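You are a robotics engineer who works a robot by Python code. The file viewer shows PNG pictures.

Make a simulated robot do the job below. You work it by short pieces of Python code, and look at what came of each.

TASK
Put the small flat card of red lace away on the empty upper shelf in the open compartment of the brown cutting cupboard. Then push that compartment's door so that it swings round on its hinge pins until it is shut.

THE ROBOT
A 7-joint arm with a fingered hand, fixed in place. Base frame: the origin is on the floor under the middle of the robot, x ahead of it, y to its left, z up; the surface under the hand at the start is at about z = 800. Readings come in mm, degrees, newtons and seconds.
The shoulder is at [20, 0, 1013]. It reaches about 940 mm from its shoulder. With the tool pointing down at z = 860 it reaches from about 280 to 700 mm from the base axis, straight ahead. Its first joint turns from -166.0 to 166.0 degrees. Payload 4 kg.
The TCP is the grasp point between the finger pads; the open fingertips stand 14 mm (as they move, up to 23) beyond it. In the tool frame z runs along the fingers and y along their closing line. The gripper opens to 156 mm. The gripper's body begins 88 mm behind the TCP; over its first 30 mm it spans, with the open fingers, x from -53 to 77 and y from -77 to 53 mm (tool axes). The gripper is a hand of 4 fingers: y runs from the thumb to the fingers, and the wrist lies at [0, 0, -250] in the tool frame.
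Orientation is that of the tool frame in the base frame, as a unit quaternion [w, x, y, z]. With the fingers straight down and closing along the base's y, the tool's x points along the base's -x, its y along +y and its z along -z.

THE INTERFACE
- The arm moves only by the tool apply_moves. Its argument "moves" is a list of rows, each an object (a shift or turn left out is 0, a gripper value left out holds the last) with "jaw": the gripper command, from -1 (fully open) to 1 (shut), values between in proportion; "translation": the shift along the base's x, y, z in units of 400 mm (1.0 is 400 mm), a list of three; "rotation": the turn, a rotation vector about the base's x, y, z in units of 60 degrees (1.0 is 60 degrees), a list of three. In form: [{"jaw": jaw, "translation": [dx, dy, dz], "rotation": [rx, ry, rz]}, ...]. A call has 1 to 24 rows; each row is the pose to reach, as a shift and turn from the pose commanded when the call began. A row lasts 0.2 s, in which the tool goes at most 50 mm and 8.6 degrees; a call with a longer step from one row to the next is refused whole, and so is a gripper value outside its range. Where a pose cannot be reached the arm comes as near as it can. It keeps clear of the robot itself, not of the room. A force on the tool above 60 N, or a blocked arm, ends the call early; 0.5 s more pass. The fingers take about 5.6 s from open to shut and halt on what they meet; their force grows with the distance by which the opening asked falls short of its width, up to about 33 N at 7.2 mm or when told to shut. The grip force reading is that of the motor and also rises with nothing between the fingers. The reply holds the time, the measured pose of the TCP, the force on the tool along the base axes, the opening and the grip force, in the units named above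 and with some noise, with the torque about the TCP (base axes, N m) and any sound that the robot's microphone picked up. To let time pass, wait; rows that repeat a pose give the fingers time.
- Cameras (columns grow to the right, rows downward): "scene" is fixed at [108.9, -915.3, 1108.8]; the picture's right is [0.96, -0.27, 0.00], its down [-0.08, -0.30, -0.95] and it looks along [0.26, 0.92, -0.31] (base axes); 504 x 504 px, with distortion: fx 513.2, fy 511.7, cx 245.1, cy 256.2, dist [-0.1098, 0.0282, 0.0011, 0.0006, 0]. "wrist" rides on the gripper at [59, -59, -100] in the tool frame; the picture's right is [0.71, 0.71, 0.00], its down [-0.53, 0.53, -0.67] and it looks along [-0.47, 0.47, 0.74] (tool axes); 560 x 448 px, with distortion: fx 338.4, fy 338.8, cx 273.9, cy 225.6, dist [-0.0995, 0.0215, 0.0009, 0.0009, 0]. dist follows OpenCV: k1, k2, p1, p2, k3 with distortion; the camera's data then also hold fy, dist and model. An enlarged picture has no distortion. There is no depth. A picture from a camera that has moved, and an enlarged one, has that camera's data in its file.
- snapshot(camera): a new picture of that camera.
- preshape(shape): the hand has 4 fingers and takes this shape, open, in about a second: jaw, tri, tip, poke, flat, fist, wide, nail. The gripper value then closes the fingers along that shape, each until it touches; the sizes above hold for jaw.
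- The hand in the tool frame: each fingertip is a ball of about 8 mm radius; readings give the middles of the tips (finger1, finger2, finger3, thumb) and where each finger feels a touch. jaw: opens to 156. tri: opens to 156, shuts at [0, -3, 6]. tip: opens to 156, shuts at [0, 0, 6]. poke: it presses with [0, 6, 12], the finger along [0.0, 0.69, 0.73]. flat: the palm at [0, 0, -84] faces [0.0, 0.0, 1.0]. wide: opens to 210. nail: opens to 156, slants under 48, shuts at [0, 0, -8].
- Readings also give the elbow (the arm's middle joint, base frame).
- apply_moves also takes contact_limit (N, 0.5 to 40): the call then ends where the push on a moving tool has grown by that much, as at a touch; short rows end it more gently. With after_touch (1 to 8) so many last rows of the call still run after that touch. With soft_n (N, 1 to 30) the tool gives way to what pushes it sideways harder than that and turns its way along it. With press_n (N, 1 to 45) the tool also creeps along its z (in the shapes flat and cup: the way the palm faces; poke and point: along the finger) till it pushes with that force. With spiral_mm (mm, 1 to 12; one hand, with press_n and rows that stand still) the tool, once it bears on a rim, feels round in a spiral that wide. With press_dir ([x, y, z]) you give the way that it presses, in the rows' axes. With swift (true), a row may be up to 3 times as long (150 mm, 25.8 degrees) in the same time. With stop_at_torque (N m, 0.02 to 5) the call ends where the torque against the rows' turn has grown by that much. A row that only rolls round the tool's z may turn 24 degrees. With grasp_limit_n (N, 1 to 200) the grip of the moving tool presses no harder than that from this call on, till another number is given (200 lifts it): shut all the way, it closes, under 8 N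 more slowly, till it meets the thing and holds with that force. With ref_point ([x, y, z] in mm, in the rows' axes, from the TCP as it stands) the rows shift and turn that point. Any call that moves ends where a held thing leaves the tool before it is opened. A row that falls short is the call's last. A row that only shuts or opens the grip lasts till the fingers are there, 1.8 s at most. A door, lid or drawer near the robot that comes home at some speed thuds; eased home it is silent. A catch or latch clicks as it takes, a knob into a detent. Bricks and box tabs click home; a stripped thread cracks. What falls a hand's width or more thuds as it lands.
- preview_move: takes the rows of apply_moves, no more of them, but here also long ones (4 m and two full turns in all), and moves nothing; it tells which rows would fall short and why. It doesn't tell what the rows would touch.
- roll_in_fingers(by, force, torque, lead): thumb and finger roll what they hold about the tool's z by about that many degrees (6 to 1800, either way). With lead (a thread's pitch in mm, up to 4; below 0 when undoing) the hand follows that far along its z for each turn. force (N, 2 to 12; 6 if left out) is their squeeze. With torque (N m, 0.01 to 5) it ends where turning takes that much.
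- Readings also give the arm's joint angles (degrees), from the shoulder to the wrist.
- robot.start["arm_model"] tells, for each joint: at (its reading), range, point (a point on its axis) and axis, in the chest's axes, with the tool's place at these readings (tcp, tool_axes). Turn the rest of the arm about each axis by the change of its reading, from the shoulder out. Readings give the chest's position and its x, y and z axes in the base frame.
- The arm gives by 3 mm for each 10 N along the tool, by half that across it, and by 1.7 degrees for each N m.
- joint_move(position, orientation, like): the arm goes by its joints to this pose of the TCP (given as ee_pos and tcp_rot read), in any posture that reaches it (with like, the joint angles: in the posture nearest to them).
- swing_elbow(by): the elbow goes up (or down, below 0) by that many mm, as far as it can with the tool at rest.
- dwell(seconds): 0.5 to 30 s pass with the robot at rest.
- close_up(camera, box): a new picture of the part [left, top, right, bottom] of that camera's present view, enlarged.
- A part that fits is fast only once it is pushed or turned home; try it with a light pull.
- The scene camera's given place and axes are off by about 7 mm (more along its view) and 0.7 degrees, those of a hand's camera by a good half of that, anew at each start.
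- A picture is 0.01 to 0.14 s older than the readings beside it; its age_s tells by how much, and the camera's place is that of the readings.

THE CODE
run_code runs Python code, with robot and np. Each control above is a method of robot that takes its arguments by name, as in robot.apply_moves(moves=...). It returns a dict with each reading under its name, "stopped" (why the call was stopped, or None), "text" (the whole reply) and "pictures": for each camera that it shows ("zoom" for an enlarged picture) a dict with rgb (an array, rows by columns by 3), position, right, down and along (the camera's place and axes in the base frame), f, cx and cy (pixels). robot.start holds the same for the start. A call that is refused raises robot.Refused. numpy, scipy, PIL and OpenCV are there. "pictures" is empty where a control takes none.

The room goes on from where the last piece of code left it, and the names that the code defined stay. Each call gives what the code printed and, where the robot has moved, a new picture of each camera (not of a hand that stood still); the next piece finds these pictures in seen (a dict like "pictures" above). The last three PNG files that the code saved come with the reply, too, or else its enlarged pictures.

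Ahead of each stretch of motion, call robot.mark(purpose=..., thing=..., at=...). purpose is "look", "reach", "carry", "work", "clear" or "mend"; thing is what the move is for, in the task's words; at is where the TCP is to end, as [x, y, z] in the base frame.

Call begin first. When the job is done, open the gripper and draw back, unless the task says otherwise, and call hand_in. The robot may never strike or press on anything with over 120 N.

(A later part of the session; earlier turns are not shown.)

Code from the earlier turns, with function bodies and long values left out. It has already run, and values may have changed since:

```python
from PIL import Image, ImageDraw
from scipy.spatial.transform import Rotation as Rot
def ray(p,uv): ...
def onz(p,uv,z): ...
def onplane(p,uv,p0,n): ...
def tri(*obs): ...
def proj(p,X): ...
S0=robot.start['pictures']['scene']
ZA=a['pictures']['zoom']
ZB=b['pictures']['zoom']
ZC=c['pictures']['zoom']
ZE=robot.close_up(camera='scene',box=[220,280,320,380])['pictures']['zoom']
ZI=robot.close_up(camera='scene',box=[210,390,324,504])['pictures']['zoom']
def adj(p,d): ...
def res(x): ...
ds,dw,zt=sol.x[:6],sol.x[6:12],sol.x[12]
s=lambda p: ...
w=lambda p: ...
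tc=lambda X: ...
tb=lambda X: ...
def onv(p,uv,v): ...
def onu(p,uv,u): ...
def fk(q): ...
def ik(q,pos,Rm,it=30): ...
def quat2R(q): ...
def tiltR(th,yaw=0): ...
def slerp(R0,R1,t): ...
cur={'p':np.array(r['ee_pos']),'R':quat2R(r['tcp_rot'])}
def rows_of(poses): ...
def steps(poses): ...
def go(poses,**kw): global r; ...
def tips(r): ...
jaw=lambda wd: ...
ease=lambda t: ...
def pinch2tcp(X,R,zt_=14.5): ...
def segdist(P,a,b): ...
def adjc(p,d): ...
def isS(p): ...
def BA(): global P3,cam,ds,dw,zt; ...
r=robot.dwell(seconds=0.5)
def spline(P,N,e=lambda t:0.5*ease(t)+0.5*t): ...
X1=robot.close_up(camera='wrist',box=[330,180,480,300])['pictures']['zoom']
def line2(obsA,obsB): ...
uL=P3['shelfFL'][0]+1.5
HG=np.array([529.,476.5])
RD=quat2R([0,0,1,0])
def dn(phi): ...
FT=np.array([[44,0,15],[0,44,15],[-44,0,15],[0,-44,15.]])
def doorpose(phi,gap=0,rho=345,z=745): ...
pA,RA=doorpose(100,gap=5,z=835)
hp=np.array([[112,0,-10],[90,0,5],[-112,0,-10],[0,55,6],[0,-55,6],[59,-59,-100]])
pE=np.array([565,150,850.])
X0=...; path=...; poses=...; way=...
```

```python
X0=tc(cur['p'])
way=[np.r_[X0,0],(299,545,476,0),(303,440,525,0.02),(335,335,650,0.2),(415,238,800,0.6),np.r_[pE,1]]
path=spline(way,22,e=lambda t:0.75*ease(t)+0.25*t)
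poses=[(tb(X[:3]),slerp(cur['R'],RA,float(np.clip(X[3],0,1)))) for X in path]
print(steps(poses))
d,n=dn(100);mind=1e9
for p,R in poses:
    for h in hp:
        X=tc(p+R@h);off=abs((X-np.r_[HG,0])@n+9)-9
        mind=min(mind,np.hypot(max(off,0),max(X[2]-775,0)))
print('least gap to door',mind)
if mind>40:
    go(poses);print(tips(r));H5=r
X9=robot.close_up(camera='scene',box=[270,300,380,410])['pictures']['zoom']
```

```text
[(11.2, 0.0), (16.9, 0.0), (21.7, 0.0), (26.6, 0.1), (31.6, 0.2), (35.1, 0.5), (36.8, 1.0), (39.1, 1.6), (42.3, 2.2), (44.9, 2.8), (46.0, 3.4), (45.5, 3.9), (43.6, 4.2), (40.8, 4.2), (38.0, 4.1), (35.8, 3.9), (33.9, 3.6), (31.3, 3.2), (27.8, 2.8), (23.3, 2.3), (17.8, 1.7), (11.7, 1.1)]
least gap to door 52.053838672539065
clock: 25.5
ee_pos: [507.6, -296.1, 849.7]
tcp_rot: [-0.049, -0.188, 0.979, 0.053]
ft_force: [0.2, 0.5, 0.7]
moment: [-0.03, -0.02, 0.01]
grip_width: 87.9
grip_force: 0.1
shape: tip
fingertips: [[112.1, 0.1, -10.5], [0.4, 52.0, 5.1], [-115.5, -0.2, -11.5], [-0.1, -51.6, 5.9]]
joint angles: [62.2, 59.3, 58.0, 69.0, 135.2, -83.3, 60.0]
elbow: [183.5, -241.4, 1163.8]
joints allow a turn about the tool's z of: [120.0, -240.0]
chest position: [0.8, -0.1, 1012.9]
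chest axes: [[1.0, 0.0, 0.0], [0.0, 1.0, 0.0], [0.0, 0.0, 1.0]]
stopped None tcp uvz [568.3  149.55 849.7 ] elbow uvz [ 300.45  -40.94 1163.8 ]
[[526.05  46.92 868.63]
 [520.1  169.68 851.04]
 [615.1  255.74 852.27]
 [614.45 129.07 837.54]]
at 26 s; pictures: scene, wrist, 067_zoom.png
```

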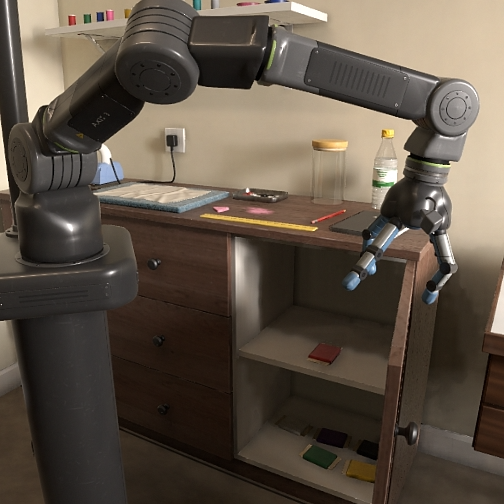

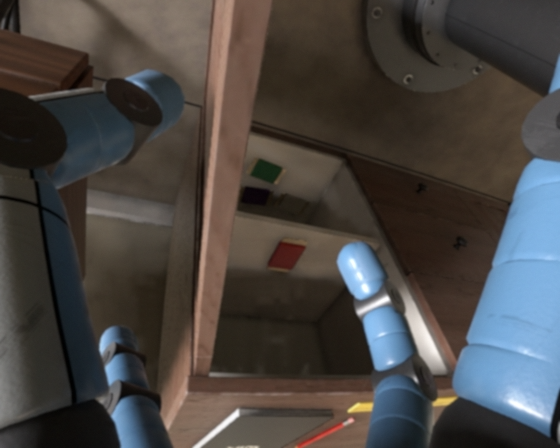

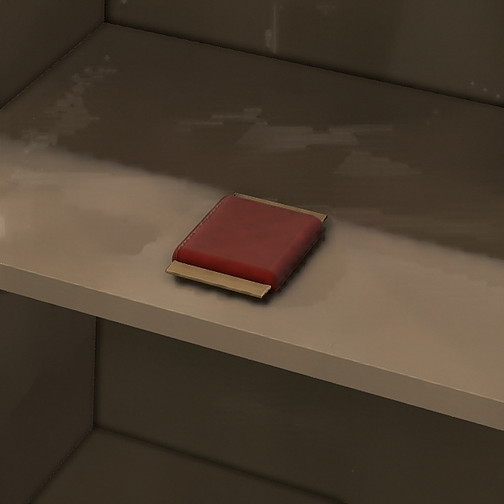

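```python
W5=seen['wrist']
d,n=dn(100)
for uv in [(236,0),(272,0),(222,190),(243,190),(198,374),(211,374)]:
    X=tc(onz(cam(W5),uv,774.5));print(uv,X,'off',(X-np.r_[HG,0])@n,'rho',(X-np.r_[HG,0])@d)
for uv in [(88,54),(73,85)]:
    X,e=tri((cam(W5),uv),(cam(S0),(485,333)));print('unit',tc(X),e)
X,e=tri((cam(W5),(88,54)),(cam(S0),(473,447)));print('unit low',tc(X),e)
robot.mark(purpose='reach',thing="compartment's door",at=[round(float(x)) for x in doorpose(100,gap=8)[0]])
r=robot.preshape(shape='flat');print(r['text']);print(tips(r))
XA=robot.close_up(camera='wrist',box=[0,0,280,224])['pictures']['zoom']
XB=robot.close_up(camera='scene',box=[330,160,504,334])['pictures']['zoom']
```

```text
(236, 0) [594.38 100.63 774.5 ] off -0.882456878048721 rho 381.5126546877105
(272, 0) [579.62  95.18 774.5 ] off -16.36728117477108 rho 384.32154377037006
(222, 190) [570.66 202.27 774.5 ] off -6.589372713975956 rho 277.30107366231874
(243, 190) [558.04 198.71 774.5 ] off -19.638606307062215 rho 278.61733557823476
(198, 374) [524.43 471.98 774.5 ] off -5.281099411911037 rho 3.657675172785833
(211, 374) [509.11 470.4  774.5 ] off -20.643347958058445 rho 2.552417460624985
unit [673.91 146.06 784.59] [24.4, 24.4]
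unit [677.69 166.69 775.64] [20.1, 20.1]
unit low [707.76 232.98 541.98] [0.8, 0.8]
clock: 26.4
ee_pos: [507.1, -296.1, 849.7]
tcp_rot: [-0.049, -0.188, 0.98, 0.052]
ft_force: [0.0, -0.2, 0.1]
moment: [-0.02, 0.02, 0.01]
grip_width: 0.0
grip_force: 0.0
shape: flat
fingertips: [[25.7, 4.6, 16.0], [-0.5, 28.1, 16.5], [-25.1, 3.7, 17.2], [-0.4, 21.1, -4.0]]
joint angles: [62.4, 59.2, 58.0, 69.2, 135.2, -83.1, 60.0]
elbow: [183.7, -240.6, 1161.5]
chest position: [0.8, -0.1, 1012.9]
chest axes: [[1.0, 0.0, 0.0], [0.0, 1.0, 0.0], [0.0, 0.0, 1.0]]
[[551.49 127.08 836.38]
 [540.25 160.43 836.71]
 [571.95 173.31 831.2 ]
 [549.46 158.03 856.17]]
at 26 s; pictures: scene, wrist, 070_zoom.png, 071_zoom.png
```

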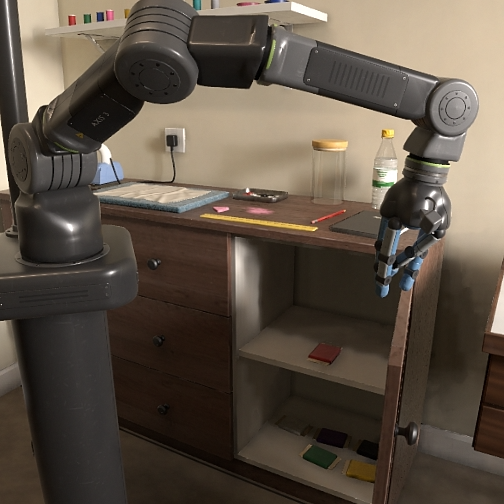

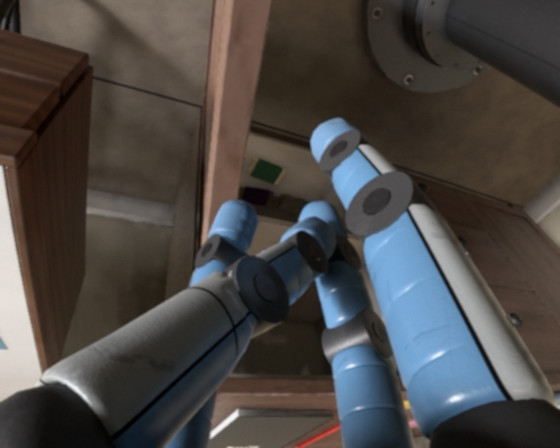

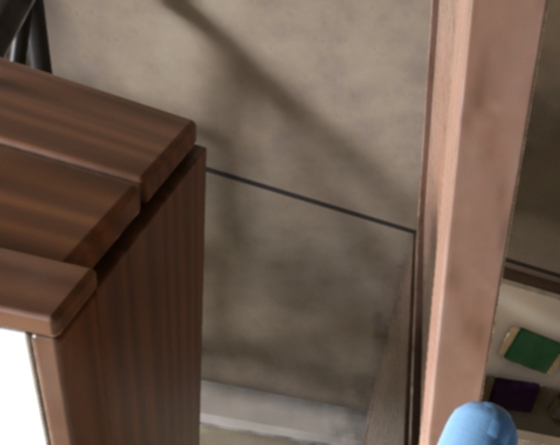

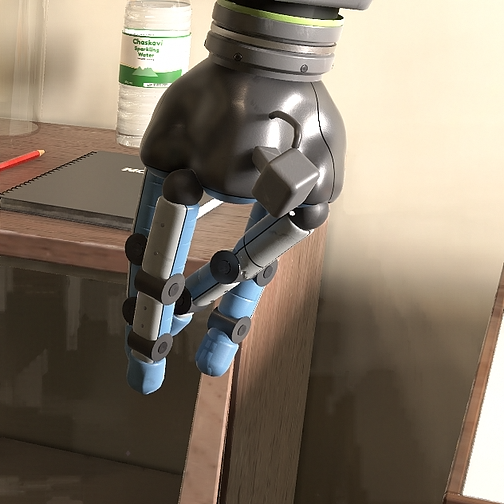

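```python
FT=np.array([[25.5,4.2,16.5],[0,28,16.5],[-25.5,4.2,16.5]])
def doorpose(phi,gap=0,rho=345,z=745):
    d,n=dn(phi);k=min(max(1-phi/100,0),1)
    al=10+38*k**1.2;yaw=22*(1-k)
    ax=tb(np.cross([0,0,-1],-n))
    R=Rot.from_rotvec(ax*np.radians(al)).as_matrix()@Rot.from_euler('z',yaw,degrees=True).as_matrix()@RD
    lead=max(-(tc(R@(f-FT[1]))@n) for f in FT)
    X=np.r_[HG,z]+d*rho+n*(8.5+gap+lead)
    return tb(X)-R@FT[1],R
pB,RB=doorpose(100,gap=16)
print(tc(pB),np.linalg.norm(pB-250*RB[:,2]-[20,0,1013]))
X0=tc(cur['p']);XB_=tc(pB)
path=spline([np.r_[X0,0],np.r_[XB_+[-14,3,72],0.7],np.r_[XB_+[0,0,32],0.95],np.r_[XB_,1]],9,e=lambda t:0.6*ease(t)+0.4*t)
poses=[(tb(X[:3]),slerp(cur['R'],RB,float(np.clip(X[3],0,1)))) for X in path]
d,n=dn(100)
gaps=[min(np.hypot(max(abs((tc(p+R@f)-np.r_[HG,0])@n+9)-9,0),max(tc(p+R@f)[2]-775,0))-8.5 for f in FT) for p,R in poses]
print(np.round(gaps),steps(poses))
pv=robot.preview_move(moves=rows_of(poses+[doorpose(f) for f in range(100,-1,-10)]));print(pv['text'])
if 'every row is in reach' in pv['text'] and min(gaps)>10:
    robot.mark(purpose='reach',thing="compartment's door",at=[round(float(x)) for x in pB])
    go(poses)
    if not r['stopped'] and np.linalg.norm(r['ft_force'])<3 and np.linalg.norm(np.array(r['ee_pos'])-pB)<5:
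        robot.mark(purpose='work',thing="compartment's door",at=[round(float(x)) for x in doorpose(0)[0]])
        N=22;poses=[]
        for i in range(1,N+1):
            t=i/N;ph=102.66+(52-102.66)*(0.35*ease(t)+0.65*t)
            poses.append(doorpose(min(ph,100),gap=max(ph-100,0)*6.02))
        go(poses);print(tips(r))
```

```text
[641.28 130.49 757.17] 681.3185625179207
[48. 46. 45. 38. 27. 17. 17. 16. 16.] [(10.4, 0.2), (15.6, 0.3), (18.2, 0.4), (18.7, 0.4), (19.4, 0.3), (20.4, 0.2), (18.2, 0.1), (14.1, 0.0), (9.1, 0.0)]
every row is in reach
fingertips at the last pose, as now bent (base frame): [[443.0, 183.0, 720.0], [461.0, 199.0, 747.0], [486.0, 174.0, 746.0], [451.0, 183.0, 757.0]]
clock: 28.7
ee_pos: [547.6, -360.8, 758.9]
tcp_rot: [-0.061, -0.187, 0.978, 0.063]
ft_force: [-0.2, 0.4, 0.1]
moment: [0.02, 0.0, 0.01]
grip_width: 0.0
grip_force: 0.1
shape: flat
fingertips: [[21.8, 3.7, 15.1], [-0.8, 29.3, 15.2], [-20.6, 3.0, 14.6], [-0.2, 22.9, -5.4]]
joint angles: [48.0, 79.8, 51.9, 32.9, 130.2, -89.4, 45.8]
elbow: [260.9, -221.5, 1051.7]
joints allow a turn about the tool's z of: [130.0, -220.0]
chest position: [0.8, -0.1, 1012.9]
chest axes: [[1.0, 0.0, 0.0], [0.0, 1.0, 0.0], [0.0, 0.0, 1.0]]
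stopped None tcp uvz [642.34 132.09 758.9 ] elbow uvz [ 341.11   27.86 1051.7 ]
clock: 33.6
ee_pos: [374.7, -121.0, 747.6]
tcp_rot: [-0.007, -0.094, 0.97, 0.225]
ft_force: [0.0, 0.1, 1.0]
moment: [-0.04, -0.01, -0.01]
grip_width: 0.0
grip_force: 0.1
shape: flat
fingertips: [[21.8, 3.7, 15.1], [-0.8, 29.3, 15.2], [-20.6, 3.0, 14.6], [-0.4, 24.7, -6.0]]
joint angles: [84.5, 59.6, 64.1, 114.8, 142.7, -56.2, 77.9]
elbow: [82.6, -284.8, 1163.7]
joints allow a turn about the tool's z of: [110.0, -270.0]
chest position: [0.8, -0.1, 1012.9]
chest axes: [[1.0, 0.0, 0.0], [0.0, 1.0, 0.0], [0.0, 0.0, 1.0]]
stopped None tcp uvz [350.51 179.39 747.6 ] elbow uvz [ 259.79 -142.98 1163.7 ]
[[330.22 167.28 735.02]
 [323.72 198.67 746.79]
 [354.8  201.81 736.38]
 [334.3  190.38 763.81]]
at 34 s; pictures: scene, wrist
```

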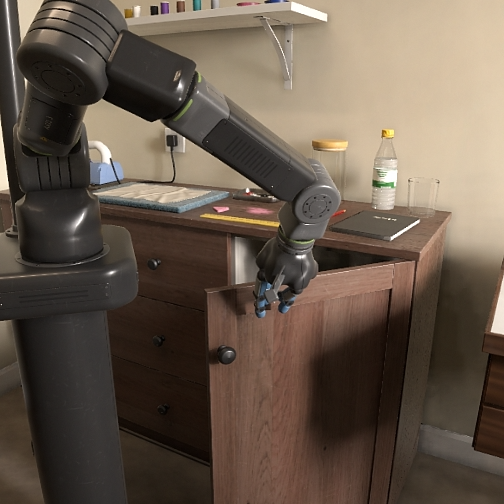

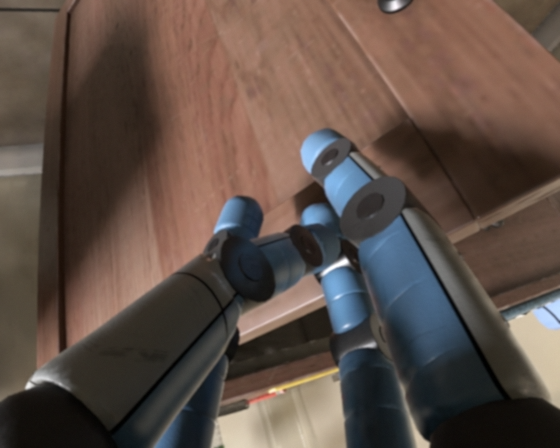

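```python
X=tc(onz(cam(seen['scene']),(213,292),774.5));e=X[:2]-HG;ang=np.degrees(np.arctan2(-e[1],-e[0]));print(X,np.linalg.norm(e),ang)
FT=np.array([[21.8,3.7,15.1],[-0.8,29.3,15.2],[-20.6,3.0,14.6]])
N=24
poses=[doorpose(52+(4-52)*(0.7*ease(i/N)+0.3*i/N),z=747) for i in range(1,N+1)]
pv=robot.preview_move(moves=rows_of(poses));print(pv['text'],steps(poses))
if 40<ang<56 and 'every row is in reach' in pv['text']:
    go(poses);print(tips(r))
XC=robot.close_up(camera='scene',box=[190,190,320,320])['pictures']['zoom']
```

```text
[255.53 129.91 774.5 ] 441.48772327327924 51.72569789967814
every row is in reach
fingertips at the last pose, as now bent (base frame): [[431.0, 164.0, 724.0], [446.0, 181.0, 748.0], [467.0, 157.0, 744.0], [435.0, 165.0, 760.0]] [(4.1, 0.5), (6.6, 0.7), (8.3, 0.8), (9.9, 1.0), (11.3, 1.2), (12.5, 1.3), (13.6, 1.5), (14.4, 1.6), (15.1, 1.7), (15.6, 1.8), (16.0, 1.9), (16.1, 1.9), (16.1, 2.0), (15.9, 2.0), (15.6, 2.0), (15.0, 1.9), (14.3, 1.9), (13.4, 1.8), (12.4, 1.7), (11.2, 1.5), (9.8, 1.4), (8.2, 1.2), (6.5, 0.9), (4.6, 0.7)]
clock: 38.8
ee_pos: [442.5, 150.5, 741.6]
tcp_rot: [0.258, -0.007, 0.92, 0.295]
ft_force: [-0.2, 1.0, -0.2]
moment: [0.01, -0.01, 0.03]
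grip_width: 0.0
grip_force: 0.1
shape: flat
fingertips: [[21.8, 3.7, 15.1], [-0.6, 27.6, 15.2], [-20.6, 3.0, 14.6], [-0.4, 24.7, -6.0]]
joint angles: [43.3, 45.1, 44.8, 137.7, 146.7, 19.3, 108.5]
elbow: [217.6, -151.0, 1222.3]
joints allow a turn about the tool's z of: [80.0, -330.0]
chest position: [0.8, -0.1, 1012.9]
chest axes: [[1.0, 0.0, 0.0], [0.0, 1.0, 0.0], [0.0, 0.0, 1.0]]
heard: click
stopped None tcp uvz [206.48 419.31 741.6 ] elbow uvz [ 260.64   47.09 1222.3 ]
[[187.56 420.69 722.69]
 [186.75 443.45 746.24]
 [218.25 441.81 742.97]
 [189.77 426.75 759.27]]
at 39 s; pictures: scene, wrist, 079_zoom.png
```

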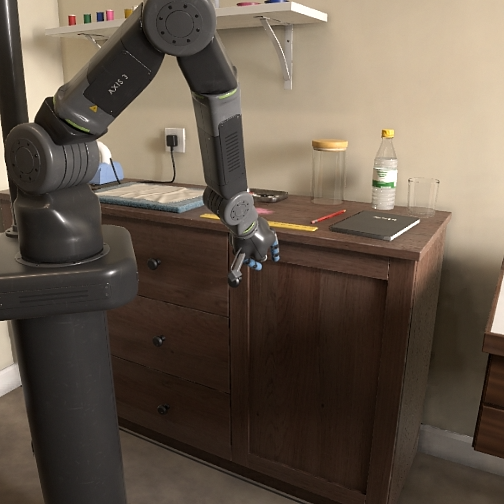

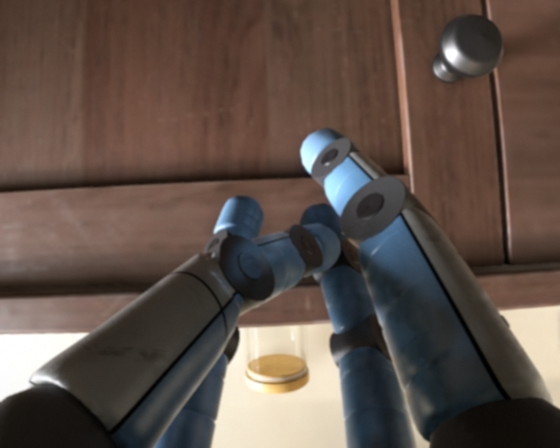

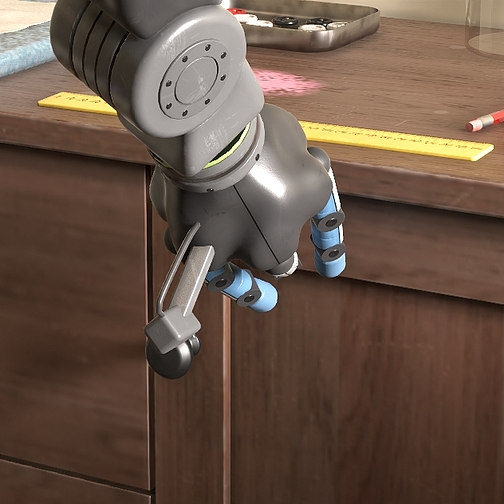

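```python
XD=robot.close_up(camera='scene',box=[195,400,279,484])['pictures']['zoom']
XE=robot.close_up(camera='wrist',box=[420,200,560,312])['pictures']['zoom']
XF=robot.close_up(camera='scene',box=[280,200,460,380])['pictures']['zoom']
```

```text
at 39 s; pictures: 081_zoom.png, 082_zoom.png, 083_zoom.png
```

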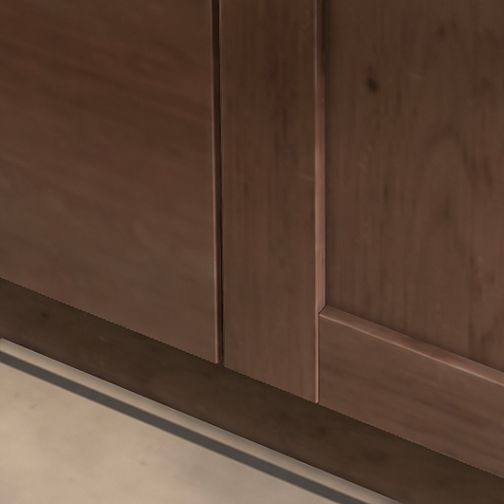

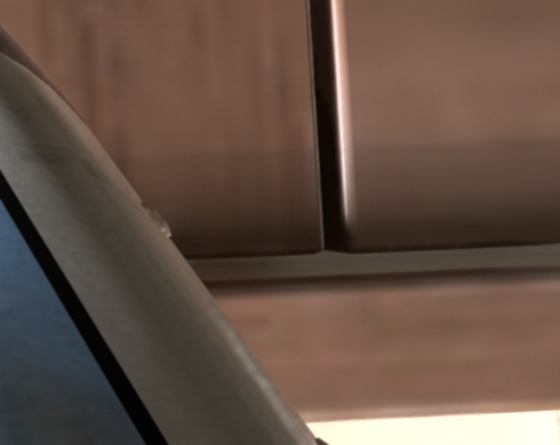

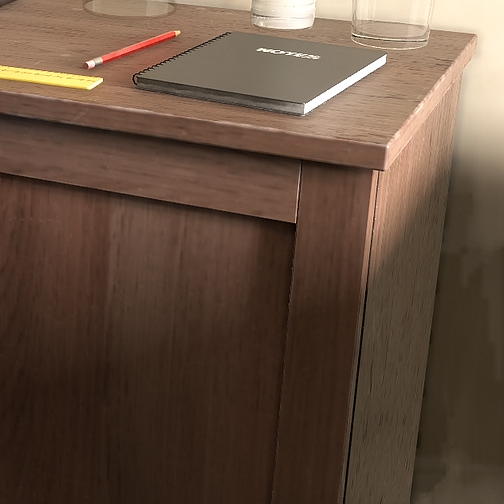

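```python
p0,R0=cur['p'],cur['R'];p1=tb([270,310,870]);R1=slerp(R0,RD,0.6)
robot.mark(purpose='clear',thing="compartment's door",at=[round(float(x)) for x in p1])
N=9;pm=p0+tb([30,-70,35]);poses=[]
for i in range(1,N+1):
    t=ease(i/N);poses.append(((1-t)**2*p0+2*t*(1-t)*pm+t*t*p1,slerp(R0,R1,t)))
pv=robot.preview_move(moves=rows_of(poses));print(pv['text'],steps(poses))
if 'every row is in reach' in pv['text']:
    go(poses)
    r=robot.preshape(shape='jaw');print(r['text']);print(tips(r))
SE=robot.snapshot(camera='scene')['pictures']['scene']
A=np.vstack([S0['rgb'][120:270,60:470],SE['rgb'][120:270,60:470]]).astype(np.uint8)
Image.fromarray(A).resize((1025,750),Image.LANCZOS).save('before_after.png')
```

```text
every row is in reach
fingertips at the last pose, as now bent (base frame): [[393.0, 35.0, 854.0], [414.0, 58.0, 864.0], [434.0, 33.0, 862.0], [408.0, 49.0, 884.0]] [(5.7, 1.0), (15.4, 2.5), (22.6, 3.7), (27.4, 4.4), (29.9, 4.6), (29.8, 4.4), (26.5, 3.7), (19.0, 2.5), (7.3, 1.0)]
clock: 41.1
ee_pos: [408.3, 27.6, 870.7]
tcp_rot: [0.105, -0.001, 0.987, 0.122]
ft_force: [-0.8, 0.7, 0.1]
moment: [0.03, 0.01, -0.02]
grip_width: 0.0
grip_force: 0.0
shape: flat
fingertips: [[21.8, 3.7, 15.1], [-0.6, 27.6, 15.2], [-20.6, 3.0, 14.6], [-0.4, 24.7, -6.0]]
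joint angles: [85.5, 38.1, 92.0, 131.8, 141.2, -41.6, 120.0]
elbow: [75.2, -198.1, 1270.8]
joints allow a turn about the tool's z of: [70.0, -320.0]
chest position: [0.8, -0.1, 1012.9]
chest axes: [[1.0, 0.0, 0.0], [0.0, 1.0, 0.0], [0.0, 0.0, 1.0]]
stopped None tcp uvz [269.2  308.23 870.7 ] elbow uvz [ 193.25  -86.9  1270.8 ]
clock: 42.0
ee_pos: [408.4, 27.8, 870.5]
tcp_rot: [0.105, 0.0, 0.987, 0.122]
ft_force: [0.0, -0.5, -0.3]
moment: [0.02, 0.01, -0.04]
grip_width: 156.0
grip_force: 0.0
shape: jaw
fingertips: [[84.1, 0.7, 6.7], [-0.7, 85.9, 6.7], [-84.2, -0.1, 7.2], [-0.6, -82.2, 10.5]]
joint angles: [85.5, 38.1, 91.9, 131.8, 141.2, -41.6, 120.0]
elbow: [75.2, -198.1, 1270.8]
chest position: [0.8, -0.1, 1012.9]
chest axes: [[1.0, 0.0, 0.0], [0.0, 1.0, 0.0], [0.0, 0.0, 1.0]]
[[208.79 254.4  846.89]
 [208.97 368.41 884.98]
 [328.78 367.35 881.1 ]
 [327.18 257.27 840.87]]
at 42 s; pictures: scene, wrist, before_after.png
```

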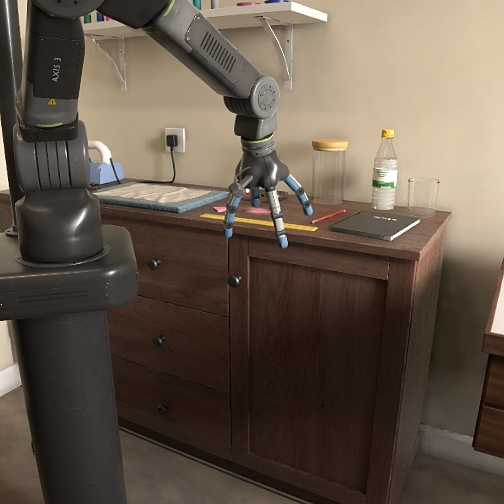

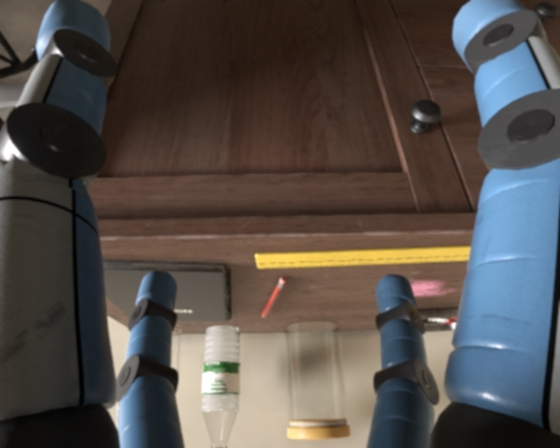

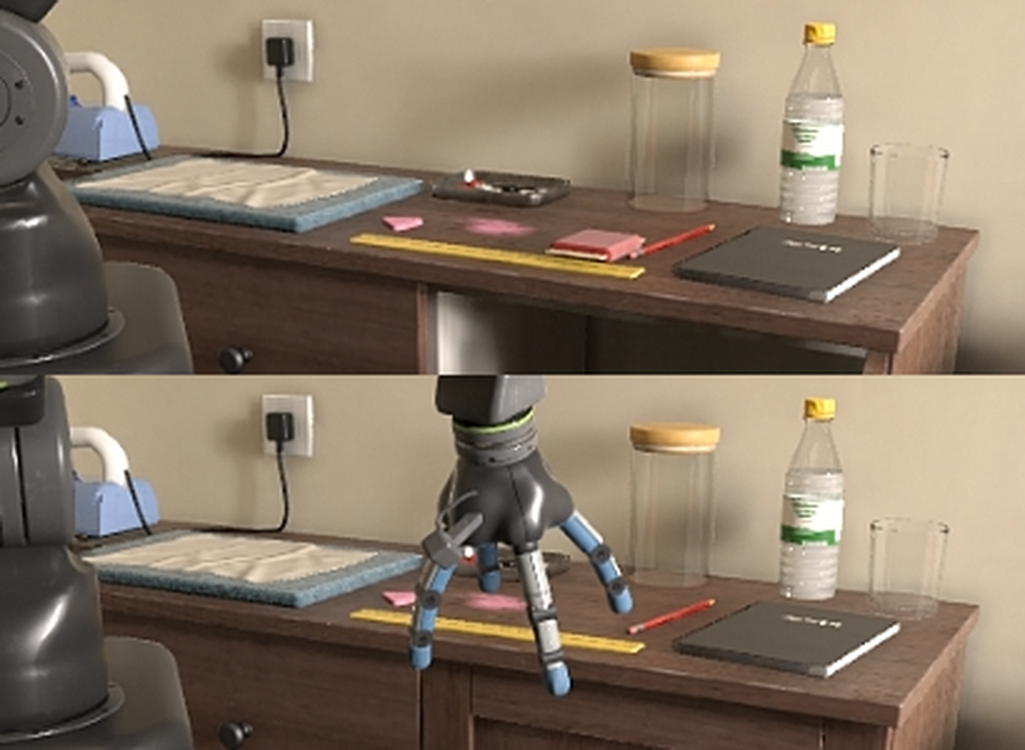

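Request:
hand_in()

```text
Handed in.
```

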